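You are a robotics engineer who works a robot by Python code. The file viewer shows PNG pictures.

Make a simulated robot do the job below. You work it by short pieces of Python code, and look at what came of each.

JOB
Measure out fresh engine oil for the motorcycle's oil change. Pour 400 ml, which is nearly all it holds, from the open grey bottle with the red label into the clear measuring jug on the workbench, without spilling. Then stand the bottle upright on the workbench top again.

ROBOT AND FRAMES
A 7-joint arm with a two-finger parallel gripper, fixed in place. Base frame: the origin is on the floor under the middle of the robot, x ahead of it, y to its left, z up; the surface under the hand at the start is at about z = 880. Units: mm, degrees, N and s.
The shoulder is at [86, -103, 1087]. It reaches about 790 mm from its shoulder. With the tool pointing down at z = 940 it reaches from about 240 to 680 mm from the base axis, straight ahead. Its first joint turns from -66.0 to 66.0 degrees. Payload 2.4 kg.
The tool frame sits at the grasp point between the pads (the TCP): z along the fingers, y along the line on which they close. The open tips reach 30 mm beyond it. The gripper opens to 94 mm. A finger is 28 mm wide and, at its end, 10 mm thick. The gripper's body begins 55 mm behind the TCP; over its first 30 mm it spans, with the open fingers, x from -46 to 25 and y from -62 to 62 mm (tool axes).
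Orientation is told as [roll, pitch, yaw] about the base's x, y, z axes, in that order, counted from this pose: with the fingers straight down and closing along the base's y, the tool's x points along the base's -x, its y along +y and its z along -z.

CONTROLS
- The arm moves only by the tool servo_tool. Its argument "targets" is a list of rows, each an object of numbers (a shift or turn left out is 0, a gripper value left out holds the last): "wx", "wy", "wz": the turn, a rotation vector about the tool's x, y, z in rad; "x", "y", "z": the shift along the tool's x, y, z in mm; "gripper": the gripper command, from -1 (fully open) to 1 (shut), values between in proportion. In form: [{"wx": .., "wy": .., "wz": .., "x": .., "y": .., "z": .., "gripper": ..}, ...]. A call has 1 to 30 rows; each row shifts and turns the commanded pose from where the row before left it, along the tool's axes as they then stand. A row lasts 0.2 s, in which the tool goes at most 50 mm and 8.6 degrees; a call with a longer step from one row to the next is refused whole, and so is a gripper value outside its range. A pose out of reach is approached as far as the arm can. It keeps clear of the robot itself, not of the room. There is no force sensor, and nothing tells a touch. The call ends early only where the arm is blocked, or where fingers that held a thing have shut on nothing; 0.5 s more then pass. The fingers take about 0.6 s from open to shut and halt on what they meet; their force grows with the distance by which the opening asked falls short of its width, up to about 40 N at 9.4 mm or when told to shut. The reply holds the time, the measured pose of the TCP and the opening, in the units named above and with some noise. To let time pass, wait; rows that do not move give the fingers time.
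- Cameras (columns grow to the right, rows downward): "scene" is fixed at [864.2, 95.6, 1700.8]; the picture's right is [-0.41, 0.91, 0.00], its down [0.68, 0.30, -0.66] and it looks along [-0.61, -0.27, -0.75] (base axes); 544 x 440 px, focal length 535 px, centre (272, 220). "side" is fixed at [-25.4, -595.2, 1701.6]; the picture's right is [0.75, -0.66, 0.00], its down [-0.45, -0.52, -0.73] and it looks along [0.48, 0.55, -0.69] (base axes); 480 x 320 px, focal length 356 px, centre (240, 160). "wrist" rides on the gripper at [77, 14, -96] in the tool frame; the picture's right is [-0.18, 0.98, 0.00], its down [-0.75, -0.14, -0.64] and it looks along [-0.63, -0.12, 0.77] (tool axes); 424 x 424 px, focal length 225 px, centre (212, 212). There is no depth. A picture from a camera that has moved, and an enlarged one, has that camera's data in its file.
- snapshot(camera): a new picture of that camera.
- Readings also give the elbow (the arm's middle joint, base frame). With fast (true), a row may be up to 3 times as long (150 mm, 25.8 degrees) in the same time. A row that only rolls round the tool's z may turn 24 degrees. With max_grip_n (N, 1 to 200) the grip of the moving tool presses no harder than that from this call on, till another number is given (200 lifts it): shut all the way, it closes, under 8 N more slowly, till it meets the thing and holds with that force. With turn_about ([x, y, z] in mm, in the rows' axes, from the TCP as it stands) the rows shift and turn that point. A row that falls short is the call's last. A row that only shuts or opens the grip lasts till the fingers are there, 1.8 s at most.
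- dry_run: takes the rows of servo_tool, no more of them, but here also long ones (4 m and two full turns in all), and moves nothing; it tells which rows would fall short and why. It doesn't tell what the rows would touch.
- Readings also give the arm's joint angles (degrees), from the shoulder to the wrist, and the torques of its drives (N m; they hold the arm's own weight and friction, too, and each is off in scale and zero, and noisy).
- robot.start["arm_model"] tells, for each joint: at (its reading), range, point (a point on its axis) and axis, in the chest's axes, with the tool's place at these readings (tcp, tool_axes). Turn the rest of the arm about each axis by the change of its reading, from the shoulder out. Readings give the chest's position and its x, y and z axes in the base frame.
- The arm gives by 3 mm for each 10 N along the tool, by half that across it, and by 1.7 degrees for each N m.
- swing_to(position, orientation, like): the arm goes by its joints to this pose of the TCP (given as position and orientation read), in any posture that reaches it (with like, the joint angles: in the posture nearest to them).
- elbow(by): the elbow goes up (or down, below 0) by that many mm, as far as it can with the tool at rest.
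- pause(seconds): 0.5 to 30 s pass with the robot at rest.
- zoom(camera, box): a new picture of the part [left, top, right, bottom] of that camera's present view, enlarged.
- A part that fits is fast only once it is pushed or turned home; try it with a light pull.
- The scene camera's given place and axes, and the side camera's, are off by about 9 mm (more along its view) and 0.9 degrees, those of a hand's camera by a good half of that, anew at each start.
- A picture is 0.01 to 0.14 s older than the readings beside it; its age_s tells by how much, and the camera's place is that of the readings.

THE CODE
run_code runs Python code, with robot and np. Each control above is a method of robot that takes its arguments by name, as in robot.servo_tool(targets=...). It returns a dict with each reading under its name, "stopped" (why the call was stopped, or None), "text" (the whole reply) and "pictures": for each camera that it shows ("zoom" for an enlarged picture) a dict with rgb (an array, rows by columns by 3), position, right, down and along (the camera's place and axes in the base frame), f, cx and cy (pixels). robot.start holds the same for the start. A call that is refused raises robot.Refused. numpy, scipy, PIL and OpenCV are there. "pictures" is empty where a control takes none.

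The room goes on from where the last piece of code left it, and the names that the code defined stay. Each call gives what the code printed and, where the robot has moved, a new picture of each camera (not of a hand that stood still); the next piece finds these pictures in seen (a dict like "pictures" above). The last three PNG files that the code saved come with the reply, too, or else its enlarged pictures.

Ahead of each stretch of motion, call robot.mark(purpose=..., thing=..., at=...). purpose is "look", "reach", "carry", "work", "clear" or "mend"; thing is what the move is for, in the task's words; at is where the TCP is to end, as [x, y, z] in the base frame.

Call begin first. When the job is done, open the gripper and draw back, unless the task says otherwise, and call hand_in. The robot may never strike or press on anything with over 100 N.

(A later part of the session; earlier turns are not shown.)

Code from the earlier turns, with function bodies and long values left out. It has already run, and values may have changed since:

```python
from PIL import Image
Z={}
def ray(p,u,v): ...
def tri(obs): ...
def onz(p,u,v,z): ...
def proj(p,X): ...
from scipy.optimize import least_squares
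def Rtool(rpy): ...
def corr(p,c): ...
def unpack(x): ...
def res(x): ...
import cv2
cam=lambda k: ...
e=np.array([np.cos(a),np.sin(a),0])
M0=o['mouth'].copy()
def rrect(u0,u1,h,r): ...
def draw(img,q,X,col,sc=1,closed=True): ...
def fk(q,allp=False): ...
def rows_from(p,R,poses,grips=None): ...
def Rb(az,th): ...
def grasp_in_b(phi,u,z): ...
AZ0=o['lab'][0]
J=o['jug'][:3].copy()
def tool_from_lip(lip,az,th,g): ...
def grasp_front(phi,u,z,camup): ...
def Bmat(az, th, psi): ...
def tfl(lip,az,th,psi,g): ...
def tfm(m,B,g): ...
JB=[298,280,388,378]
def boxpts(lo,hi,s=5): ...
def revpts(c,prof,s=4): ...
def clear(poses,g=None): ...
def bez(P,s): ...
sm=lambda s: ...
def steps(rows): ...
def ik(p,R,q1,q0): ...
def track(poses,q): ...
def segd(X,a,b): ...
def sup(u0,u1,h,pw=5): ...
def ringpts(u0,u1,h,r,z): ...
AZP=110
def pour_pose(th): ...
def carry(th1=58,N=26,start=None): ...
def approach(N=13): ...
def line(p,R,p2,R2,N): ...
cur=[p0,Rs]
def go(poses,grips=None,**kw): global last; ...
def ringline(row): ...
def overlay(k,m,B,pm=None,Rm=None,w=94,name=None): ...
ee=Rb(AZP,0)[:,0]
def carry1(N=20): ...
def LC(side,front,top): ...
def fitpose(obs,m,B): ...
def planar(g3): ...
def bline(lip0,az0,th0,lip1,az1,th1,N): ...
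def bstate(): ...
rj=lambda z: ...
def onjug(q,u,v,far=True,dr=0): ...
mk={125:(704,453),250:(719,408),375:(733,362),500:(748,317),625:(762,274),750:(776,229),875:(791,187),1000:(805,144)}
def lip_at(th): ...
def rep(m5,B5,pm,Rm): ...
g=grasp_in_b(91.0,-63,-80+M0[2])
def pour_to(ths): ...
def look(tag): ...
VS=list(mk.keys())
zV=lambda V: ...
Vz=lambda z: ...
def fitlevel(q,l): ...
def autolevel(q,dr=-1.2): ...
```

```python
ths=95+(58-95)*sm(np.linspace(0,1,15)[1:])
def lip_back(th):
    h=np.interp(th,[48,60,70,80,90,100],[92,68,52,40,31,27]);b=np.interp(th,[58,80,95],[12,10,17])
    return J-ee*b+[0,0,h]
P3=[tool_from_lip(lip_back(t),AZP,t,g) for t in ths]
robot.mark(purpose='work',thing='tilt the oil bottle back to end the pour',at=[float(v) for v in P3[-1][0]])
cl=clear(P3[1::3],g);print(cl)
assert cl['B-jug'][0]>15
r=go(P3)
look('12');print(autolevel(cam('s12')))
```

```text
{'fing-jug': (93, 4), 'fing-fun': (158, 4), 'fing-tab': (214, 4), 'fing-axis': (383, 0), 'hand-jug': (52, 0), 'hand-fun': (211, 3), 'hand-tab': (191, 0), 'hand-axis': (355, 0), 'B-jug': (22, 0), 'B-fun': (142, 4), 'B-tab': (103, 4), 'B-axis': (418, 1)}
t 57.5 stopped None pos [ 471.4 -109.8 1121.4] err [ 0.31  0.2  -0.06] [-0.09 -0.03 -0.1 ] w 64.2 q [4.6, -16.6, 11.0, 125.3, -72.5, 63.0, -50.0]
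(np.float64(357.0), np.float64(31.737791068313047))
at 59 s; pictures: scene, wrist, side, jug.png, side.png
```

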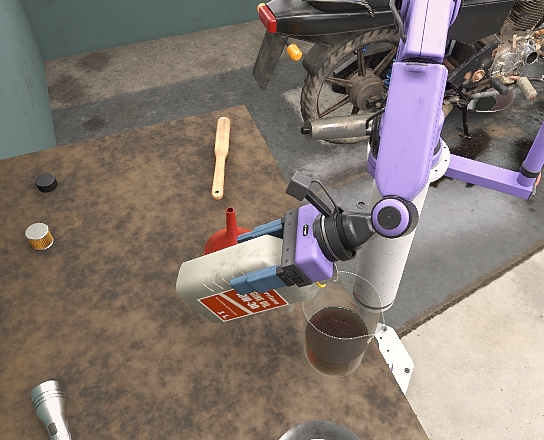

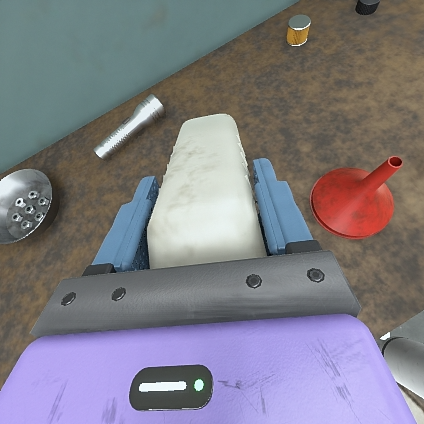

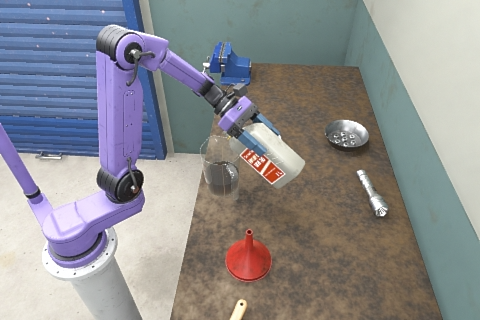

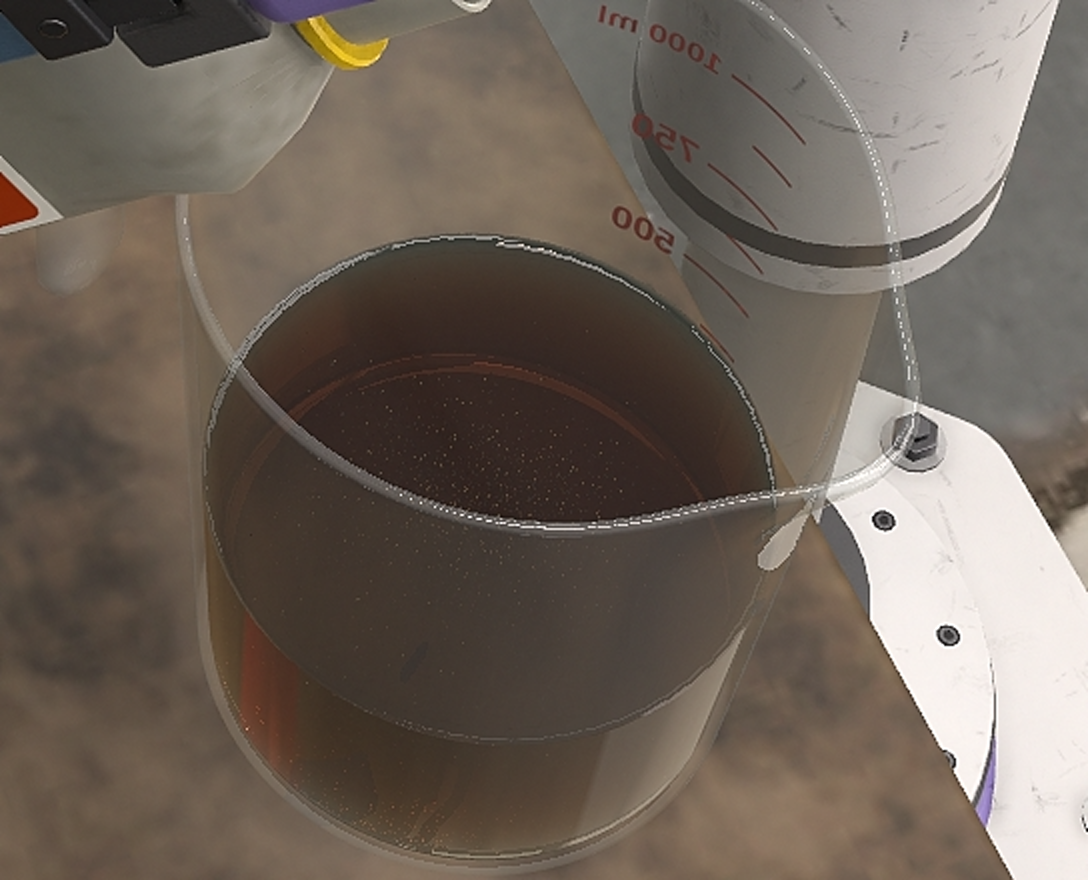

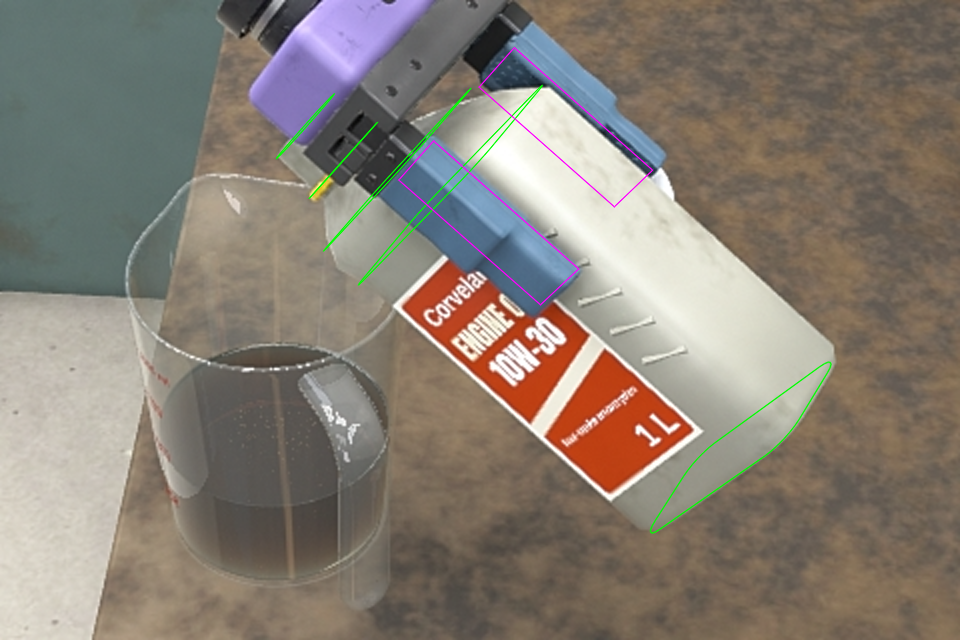

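```python
Z['s13']=robot.zoom(camera='scene',box=[293,304,383,377])['pictures']['zoom']
print('s12',fitlevel(cam('s12'),[(204,470),(475,234),(776,500),(505,742),(690,320),(285,300),(250,629),(700,683),(350,708)]))
q=cam('s13');im=cv2.resize(q['rgb'],None,fx=2,fy=2,interpolation=cv2.INTER_CUBIC)
im=np.clip((im.astype(float)-35)*2,0,255).astype(np.uint8)
Image.fromarray(im).save('jug.png')
Z['d13']=robot.zoom(camera='side',box=[182,147,262,200])['pictures']['zoom']
im=cv2.resize(Z['d13']['rgb'],None,fx=2,fy=2,interpolation=cv2.INTER_CUBIC)
Image.fromarray(np.clip((im.astype(float)-35)*1.8,0,255).astype(np.uint8)).save('side.png')
```

```text
s12 (array([935.36,  51.5 ]), 363.33478268722314, np.float64(-0.6005886556958728), array([-0.78,  0.15,  0.09, -1.07,  0.41, -0.65,  1.04,  0.59,  0.23]))
at 59 s; pictures: jug.png, side.png
```

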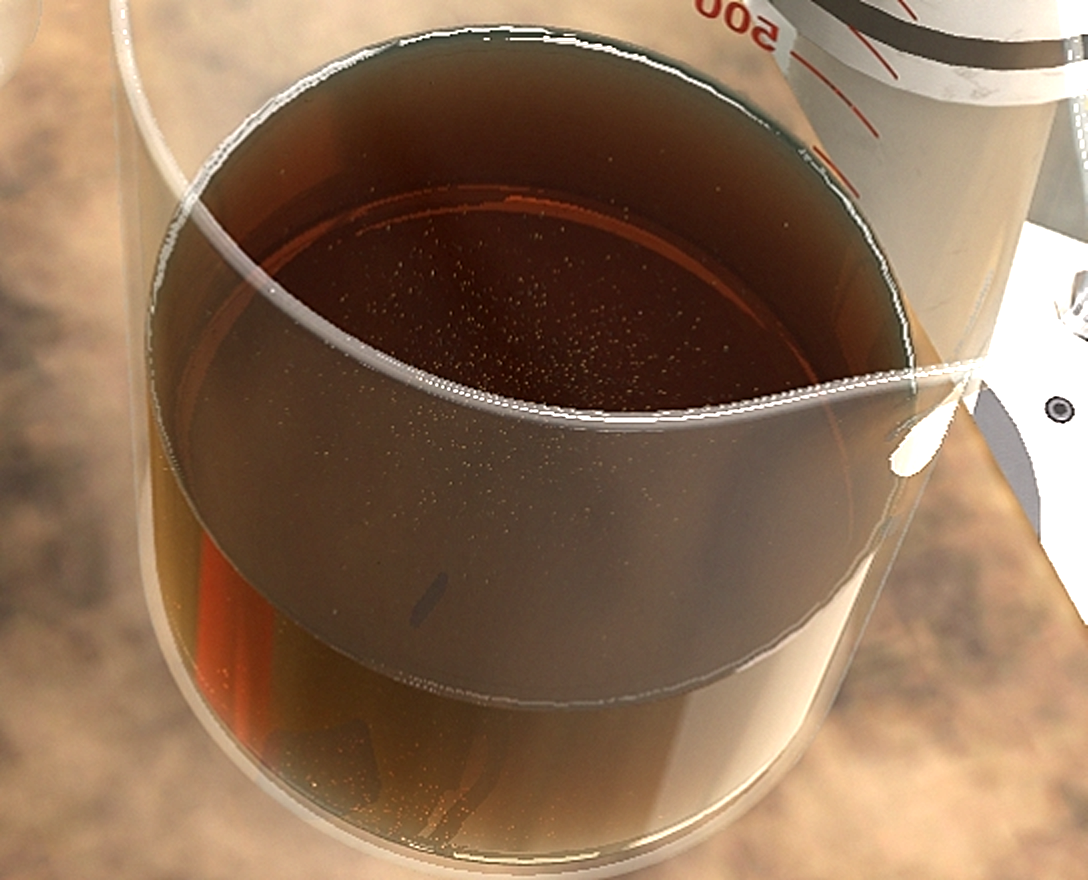

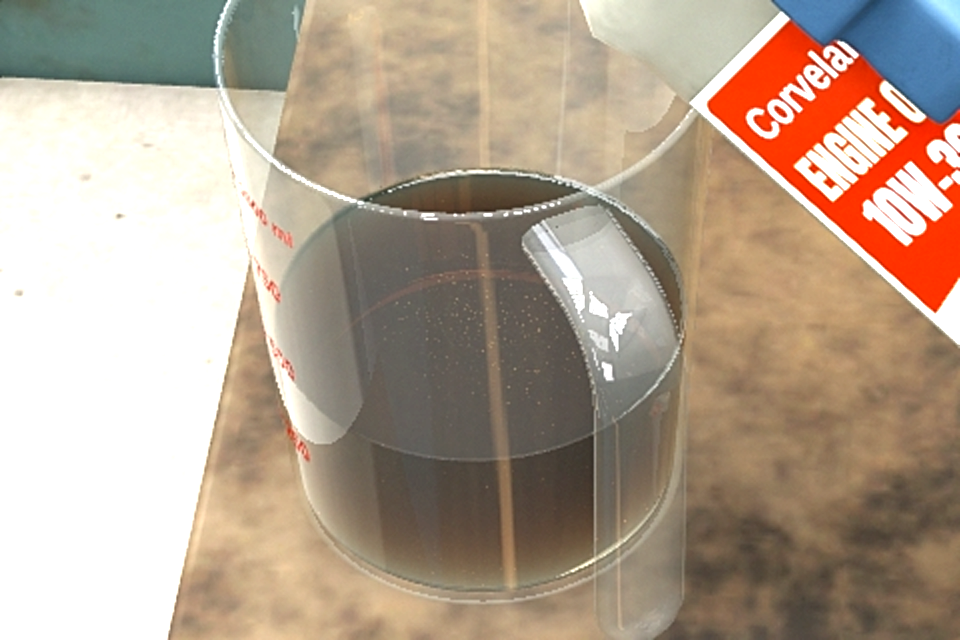

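```python
def ringfit(q,l,z0):
    lat=np.array([-0.205,0.979])
    s=least_squares(lambda x:[np.linalg.norm(onz(q,u/2,v/2,x[0])[:2]-J[:2]-lat*x[2])-x[1] for u,v in l],[z0,50,0]);return s.x,s.fun.round(1)
print('surf',ringfit(cam('s13'),[(147,335),(505,25),(917,385),(555,708),(300,76),(770,118),(878,250),(202,527),(300,627),(400,679),(700,688),(860,563)],935))
print('floor',ringfit(cam('sj0'),[(211,620),(465,395),(721,645),(490,857),(300,441),(630,463),(280,779),(660,790)],884))
print('rim',ringfit(cam('sj1'),[(480,812),(480,-2),(750,95),(900,300),(100,100),(100,660),(250,765)],1025))
for k,box in [('e1',[296,322,326,346]),('e2',[352,322,382,346]),('e3',[318,356,348,380])]:
    Z['s'+k]=robot.zoom(camera='scene',box=box)['pictures']['zoom']
q=cam('sj0');im=cv2.resize(q['rgb'],None,fx=2,fy=2,interpolation=cv2.INTER_CUBIC)
im=np.clip((im.astype(float)-80)*3,0,255).astype(np.uint8)
Image.fromarray(cv2.resize(im[370:880,170:800],None,fx=2,fy=2,interpolation=cv2.INTER_CUBIC)).save('floor.png')
q=cam('s13');im=cv2.resize(q['rgb'],None,fx=2,fy=2,interpolation=cv2.INTER_CUBIC)
for v in (300,335,380):
    print(v,im[v-3:v+4,118:160].mean((0,2)).round().astype(int))
def tang(q,u,v):
    oo,d=ray(q,u/2,v/2);zs=np.arange(880,1025,.5);X=oo+d*((zs-oo[2])/d[2])[:,None]
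    f=np.linalg.norm(X[:,:2]-J[:2],axis=1)-rj(zs);return zs[f.argmin()],f.min().round(2)
print([tang(q,*p) for p in [(127,335),(147,335),(151,480),(135,480),(915,530),(870,635),(1000,290),(845,640)]])
```

```text
surf (array([936.06,  51.2 ,   0.06]), array([-0.3, -0. ,  0.4, -0.3,  0.2, -0.1, -0.3,  0.2,  0.1, -0.2,  0.3, -0.1]))
floor (array([883.15,  47.72,   0.19]), array([-0.2,  0.2,  0.2, -0.5, -0.2, -0.2,  0.6,  0.1]))
rim (array([1024.76,   59.04,    0.47]), array([-0.3, -0.3,  1. , -0.6, -0.3,  0.1,  0.4]))
300 [121 121 121 121 121 121 121 120 120 117 115 112 111 109 108 107 108 108 108 108 109 109 109 109 109 108 107 105 103 101  99  98  98  93  85  88  99
  98  84  73  70  68]
335 [112 112 113 112 112 112 113 114 116 117 116 114 111 109 109 108 108 107 107 107 107 108 109 110 110 105  96  91  90  95 102 102  96  86  77  72  73
  74  73  73  72  71]
380 [112 112 113 113 112 112 111 111 110 110 112 113 114 112 110 108 107 106 105 104 104 104 104 105 105 105 105 100  94  89  86  84  84  85  88  86  79
  74  74  73  73  72]
[(np.float64(942.5), np.float64(1.29)), (np.float64(942.0), np.float64(-1.37)), (np.float64(902.0), np.float64(-0.91)), (np.float64(902.5), np.float64(1.29)), (np.float64(934.0), np.float64(2.97)), (np.float64(902.5), np.float64(2.96)), (np.float64(998.0), np.float64(1.0)), (np.float64(897.5), np.float64(0.2))]
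at 59 s; pictures: floor.png
```

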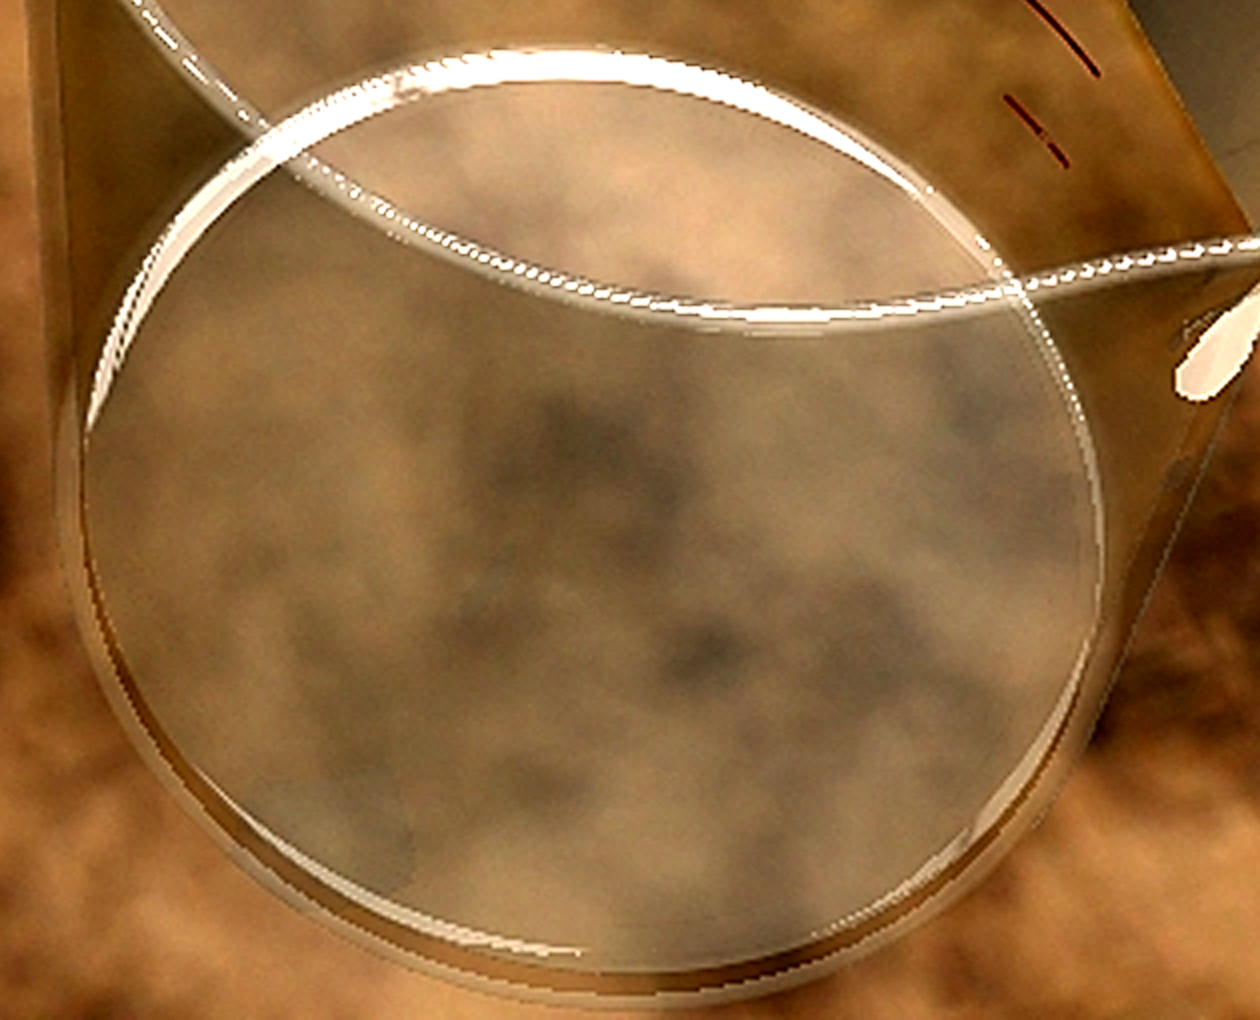

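```python
g=grasp_in_b(91.3,-63,-80+M0[2])
pe,Re=tfm(M0,Rb(AZ0,0),g);ph=pe+[0,0,22]
l0,az0,t0=bstate();ps=cur[0]
P=[ps,ps+[15,-110,0],ph+[10,70,80],ph+[0,0,50],ph]
C4=[(bez(P,sm(s)),Rb(az0+(AZ0-az0)*sm((s-.1)/.75),t0*(1-sm((s-.03)/.75)))@g[1]) for s in np.linspace(0,1,23)[1:]]
cl=clear(C4,g);print(steps(rows_from(cur[0],cur[1],C4)),cl)
d=robot.dry_run(targets=rows_from(cur[0],cur[1],C4+[(pe,Re),(pe+[0,0,140]-e*10,Re)]));print(d['text'])
if 'every row' in d['text'] and cl['B-jug'][0]>20 and cl['B-fun'][0]>40:
    robot.mark(purpose='carry',thing='grey oil bottle',at=[float(v) for v in pe])
    r=go(C4)
    Z['w14']=robot.snapshot(camera='wrist')['pictures']['wrist']
    Z['s14']=robot.zoom(camera='scene',box=[20,130,180,275])['pictures']['zoom']
    Z['d14']=robot.zoom(camera='side',box=[300,220,430,320])['pictures']['zoom']
    for k in ('w14','s14','d14'): overlay(k,*bpose(),last['gripper_width'])
```

```text
(np.float64(37.1), np.float64(6.1)) {'fing-jug': (94, 0), 'fing-fun': (109, 7), 'fing-tab': (120, 21), 'fing-axis': (400, 0), 'hand-jug': (85, 0), 'hand-fun': (150, 8), 'hand-tab': (204, 21), 'hand-axis': (359, 2), 'B-jug': (30, 0), 'B-fun': (85, 9), 'B-tab': (21, 21), 'B-axis': (421, 0)}
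every row is in reach
t 63.7 stopped None pos [ 385.8 -492.1 1031.3] err [ 1.78 -0.78  0.93] [-0.    0.   -0.04] w 64.2 q [49.1, 3.2, 46.2, 65.4, -1.2, 67.7, -126.1]
at 64 s; pictures: scene, wrist, side, ov_w14.png, ov_s14.png, ov_d14.png
```

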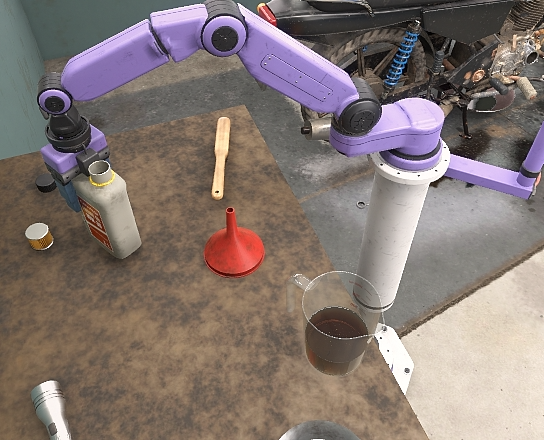

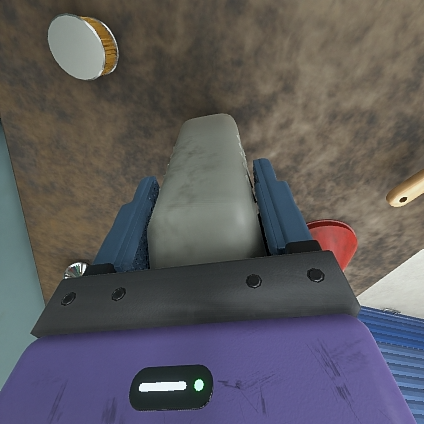

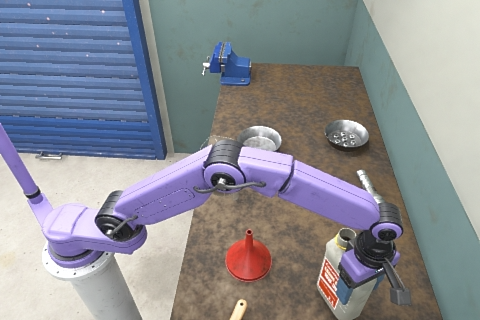

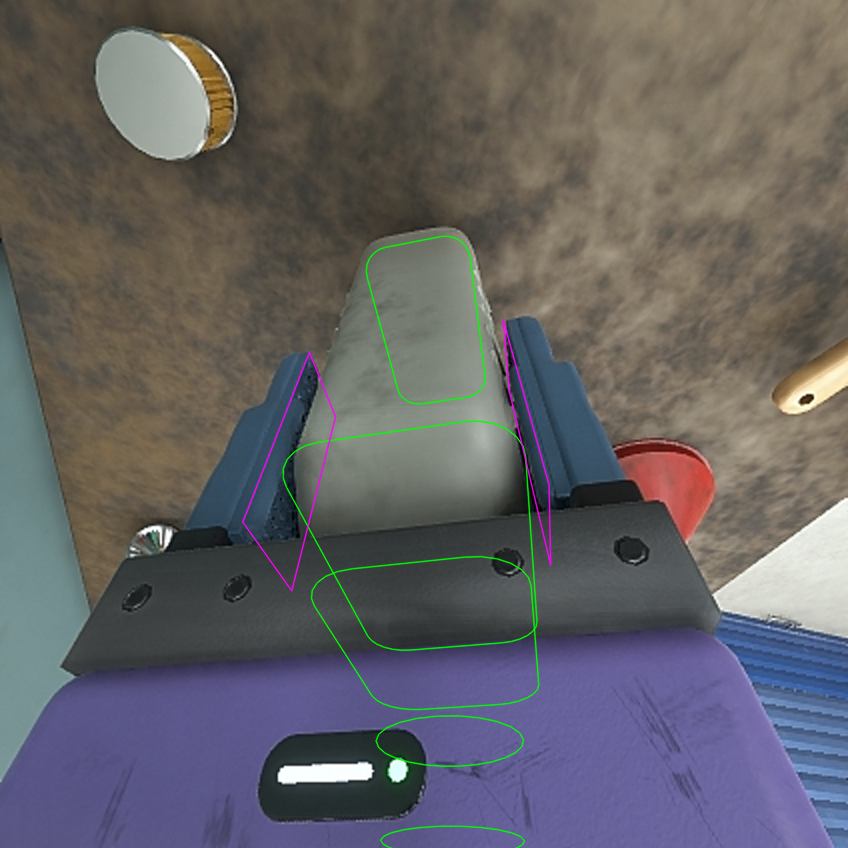

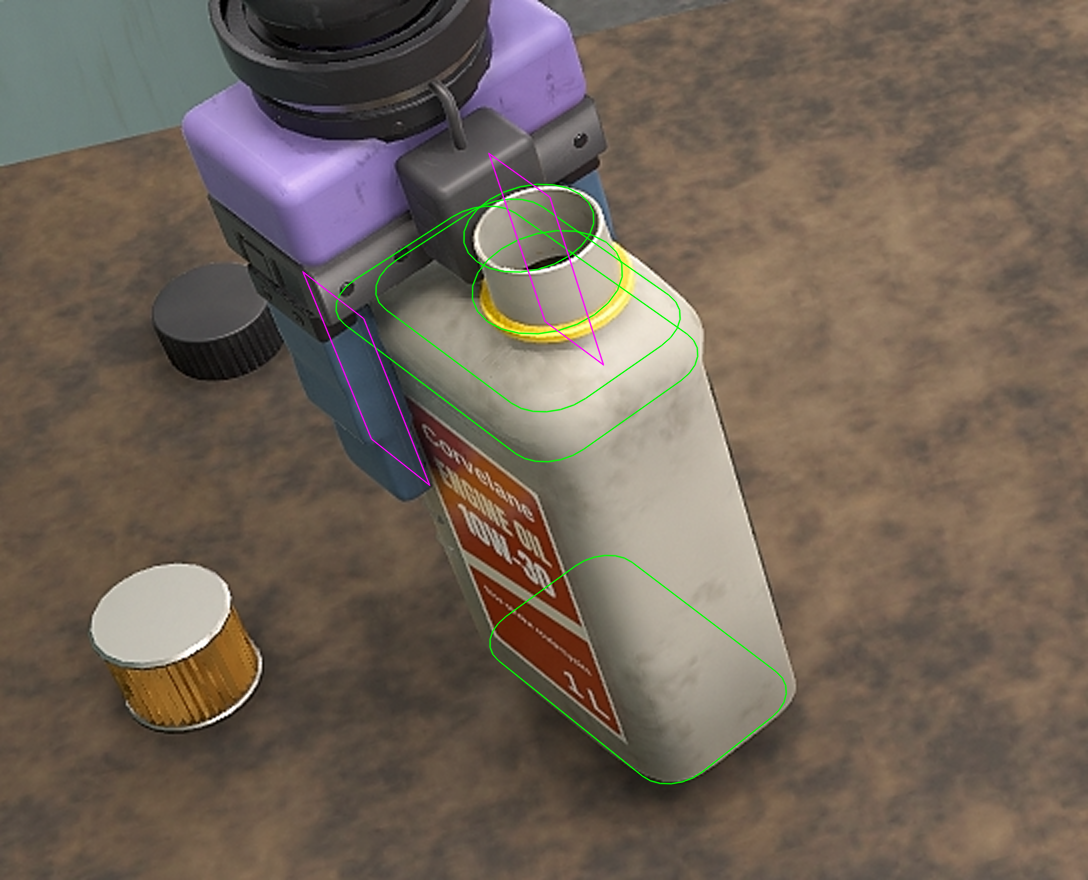

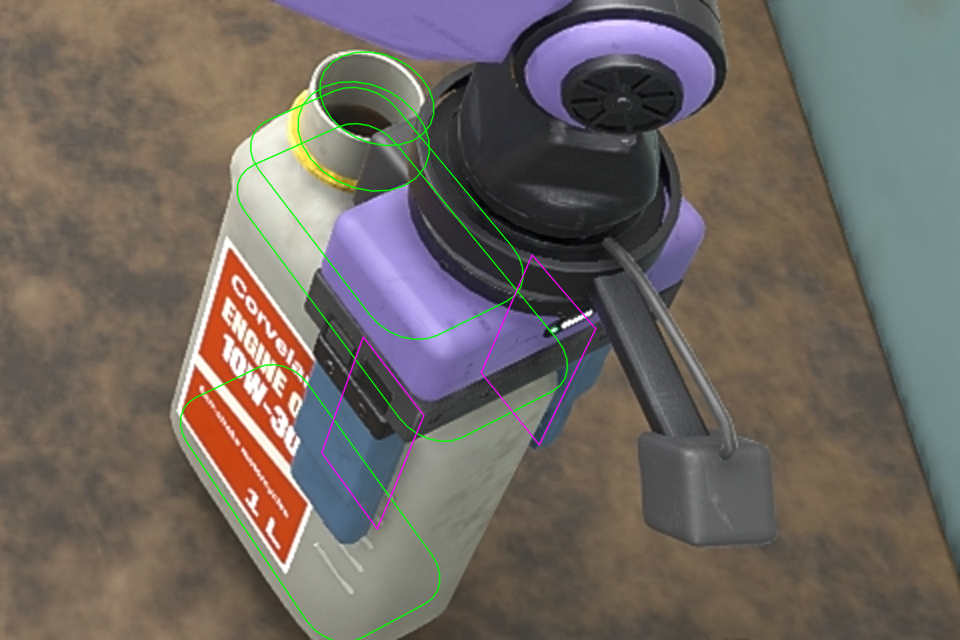

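```python
m,B,pm,Rm=bpose()
obs=[('s14',540,229,np.zeros(3)),('s14',538,491,LC(-1,1,1)),('s14',626,743,LC(-1,1,0)),('s14',496,638,LC(-1,0,0)),('d14',368,94,np.zeros(3)),('d14',227,238,LC(1,1,1)),('d14',177,412,LC(1,1,0)),('d14',286,573,LC(1,0,0))]
m6,B6=fitpose(obs,m,B);g6=rep(m6,B6,cur[0],cur[1])
gp,phi6=planar(g6);pe,Re=tfm(M0-[0,0,0.8],Rb(AZ0,0),gp);print(pe,pe-cur[0])
if abs(phi6-91)<2.5 and 18<cur[0][2]-pe[2]<28:
    g=gp
    r=go(line(cur[0],cur[1],pe,Re,6))
    Z['s15']=robot.zoom(camera='scene',box=[20,130,180,275])['pictures']['zoom']
    Z['d15']=robot.zoom(camera='side',box=[300,220,430,320])['pictures']['zoom']
    for k in ('s15','d15'): overlay(k,M0,Rb(AZ0,0))
```

```text
res [-0.2 -0.  -0.5  0.8  1.3  0.  -0.7 -1.1 -0.7  1.2 -0.1 -0.5  0.  -0.4  0.5 -0.3]
[ 401.57 -429.05 1110.45] [74.41  0.56 -0.04] g [-63.92   0.24 -80.71] 90.7427217460145 lip-J [ -23.59 -418.01   85.44]
   [-46, 0, -55] [-17.21   0.14 -26.31]
   [-46, 0, -75] [-16.95   0.12  -6.31]
   [-14, 0, -35] [-49.47   0.19 -45.89]
   [-14, 0, 30] [ -50.31    0.24 -110.88]
   [14, 0, 30] [ -78.31    0.28 -110.52]
[ 383.77 -492.2  1006.87] [ -0.25  -0.88 -23.51]
t 66.1 stopped None pos [ 384.2 -491.6 1008.2] err [0.43 0.6  1.33] [ 0.14 -0.04 -0.04] w 64.2 q [49.2, 3.3, 47.9, 67.2, -0.5, 64.5, -126.6]
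at 66 s; pictures: scene, wrist, side, ov_s15.png, ov_d15.png
```

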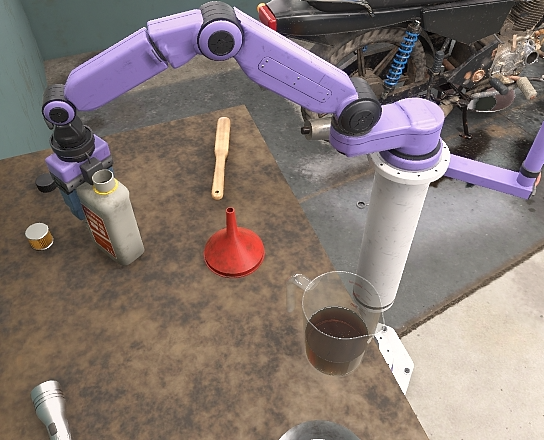

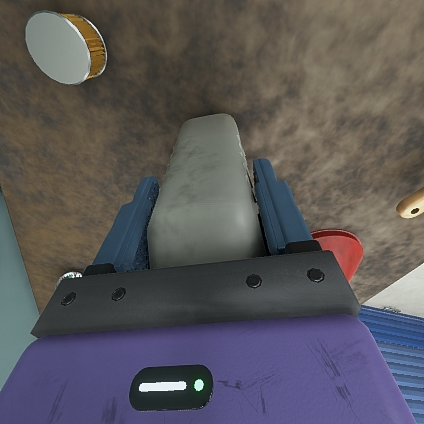

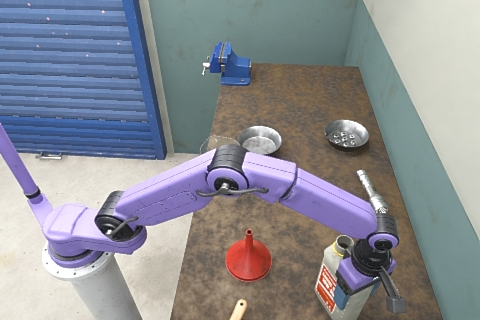

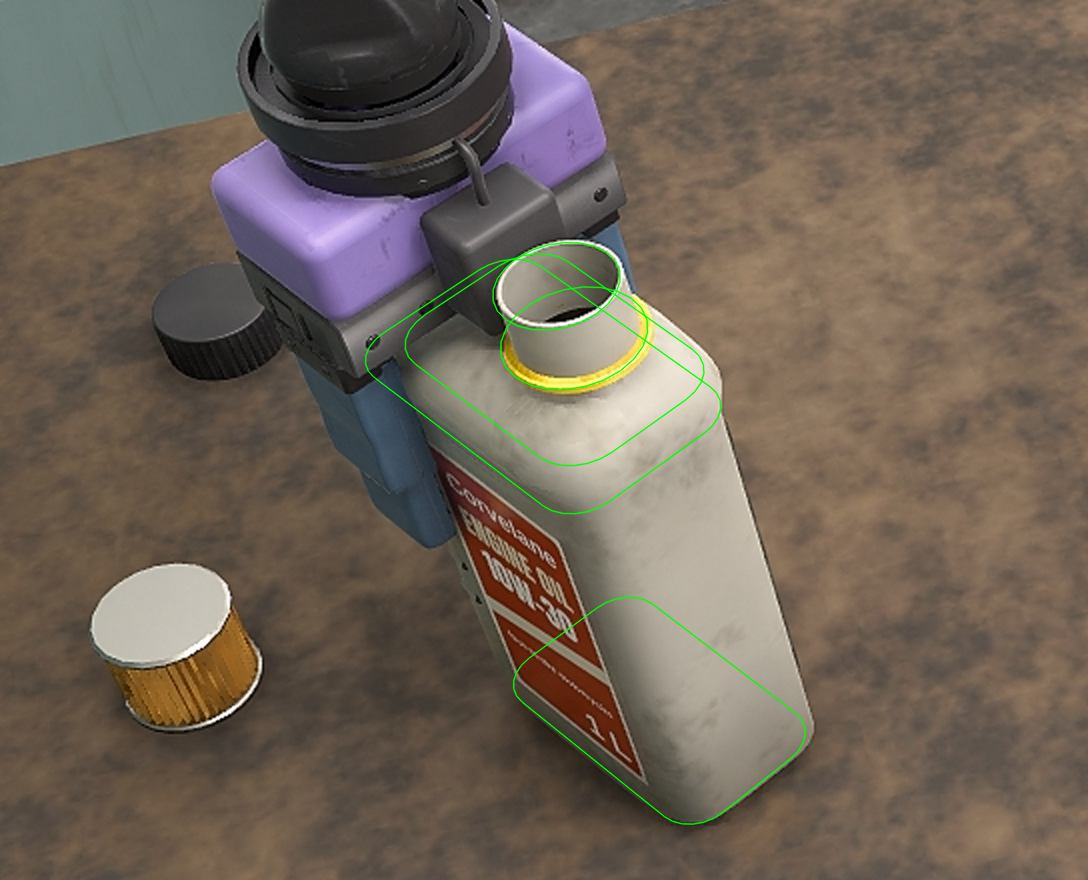

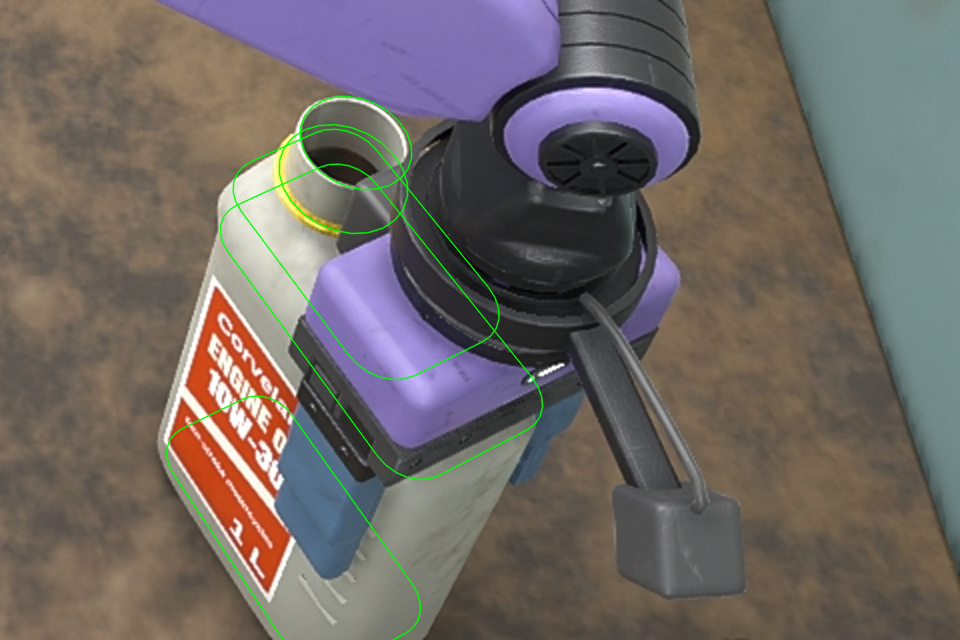

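```python
ps,Rr=cur
P=[ps,ps-e*25+[0,0,2],ps-e*20+[0,0,70],ps-e*15+[0,0,175]]
U=[(bez(P,sm(s)),Rr) for s in np.linspace(0,1,12)[1:]]
print(steps(rows_from(ps,Rr,U)),clear(U[2:]))
d=robot.dry_run(targets=rows_from(ps,Rr,U));print(d['text'])
if 'every row' in d['text']:
    robot.mark(purpose='clear',thing='grey oil bottle',at=[float(v) for v in U[-1][0]])
    r=go([(ps,Rr)]+U,grips=[-1]+[None]*len(U))
    robot.zoom(camera='scene',box=[15,130,200,280])
    robot.zoom(camera='scene',box=[230,240,430,410])
    robot.zoom(camera='side',box=[170,120,400,320])
```

```text
(np.float64(30.2), np.float64(0.0)) {'fing-jug': (387, 0), 'fing-fun': (192, 0), 'fing-bot': (17, 0), 'fing-tab': (104, 0), 'fing-axis': (570, 0), 'hand-jug': (364, 0), 'hand-fun': (219, 0), 'hand-bot': (8, 0), 'hand-tab': (189, 0), 'hand-axis': (558, 0)}
every row is in reach
t 69.7 stopped None pos [ 380.3 -505.5 1183.7] err [0.58 1.15 1.83] [ 0.04 -0.01 -0.14] w 94.2 q [52.3, 0.7, 55.3, 14.5, -0.5, 109.7, -127.5]
at 70 s; pictures: scene, wrist, side, 158_zoom.png, 159_zoom.png, 160_zoom.png
```

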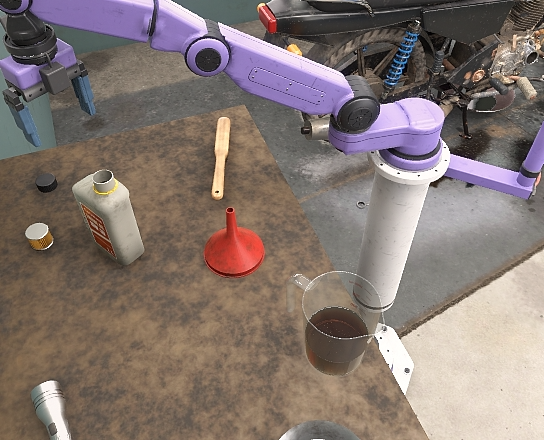

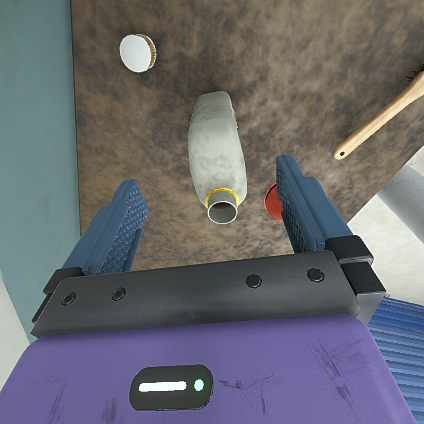

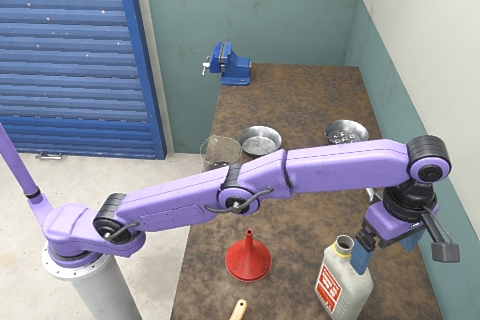

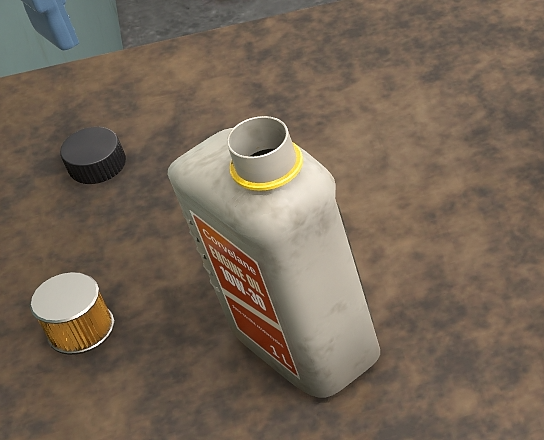

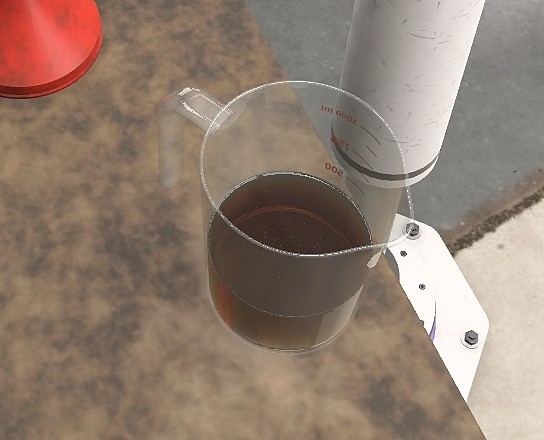

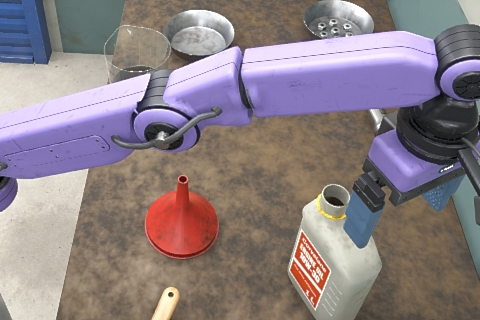

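Request:
hand_in()

```text
Handed in.
```

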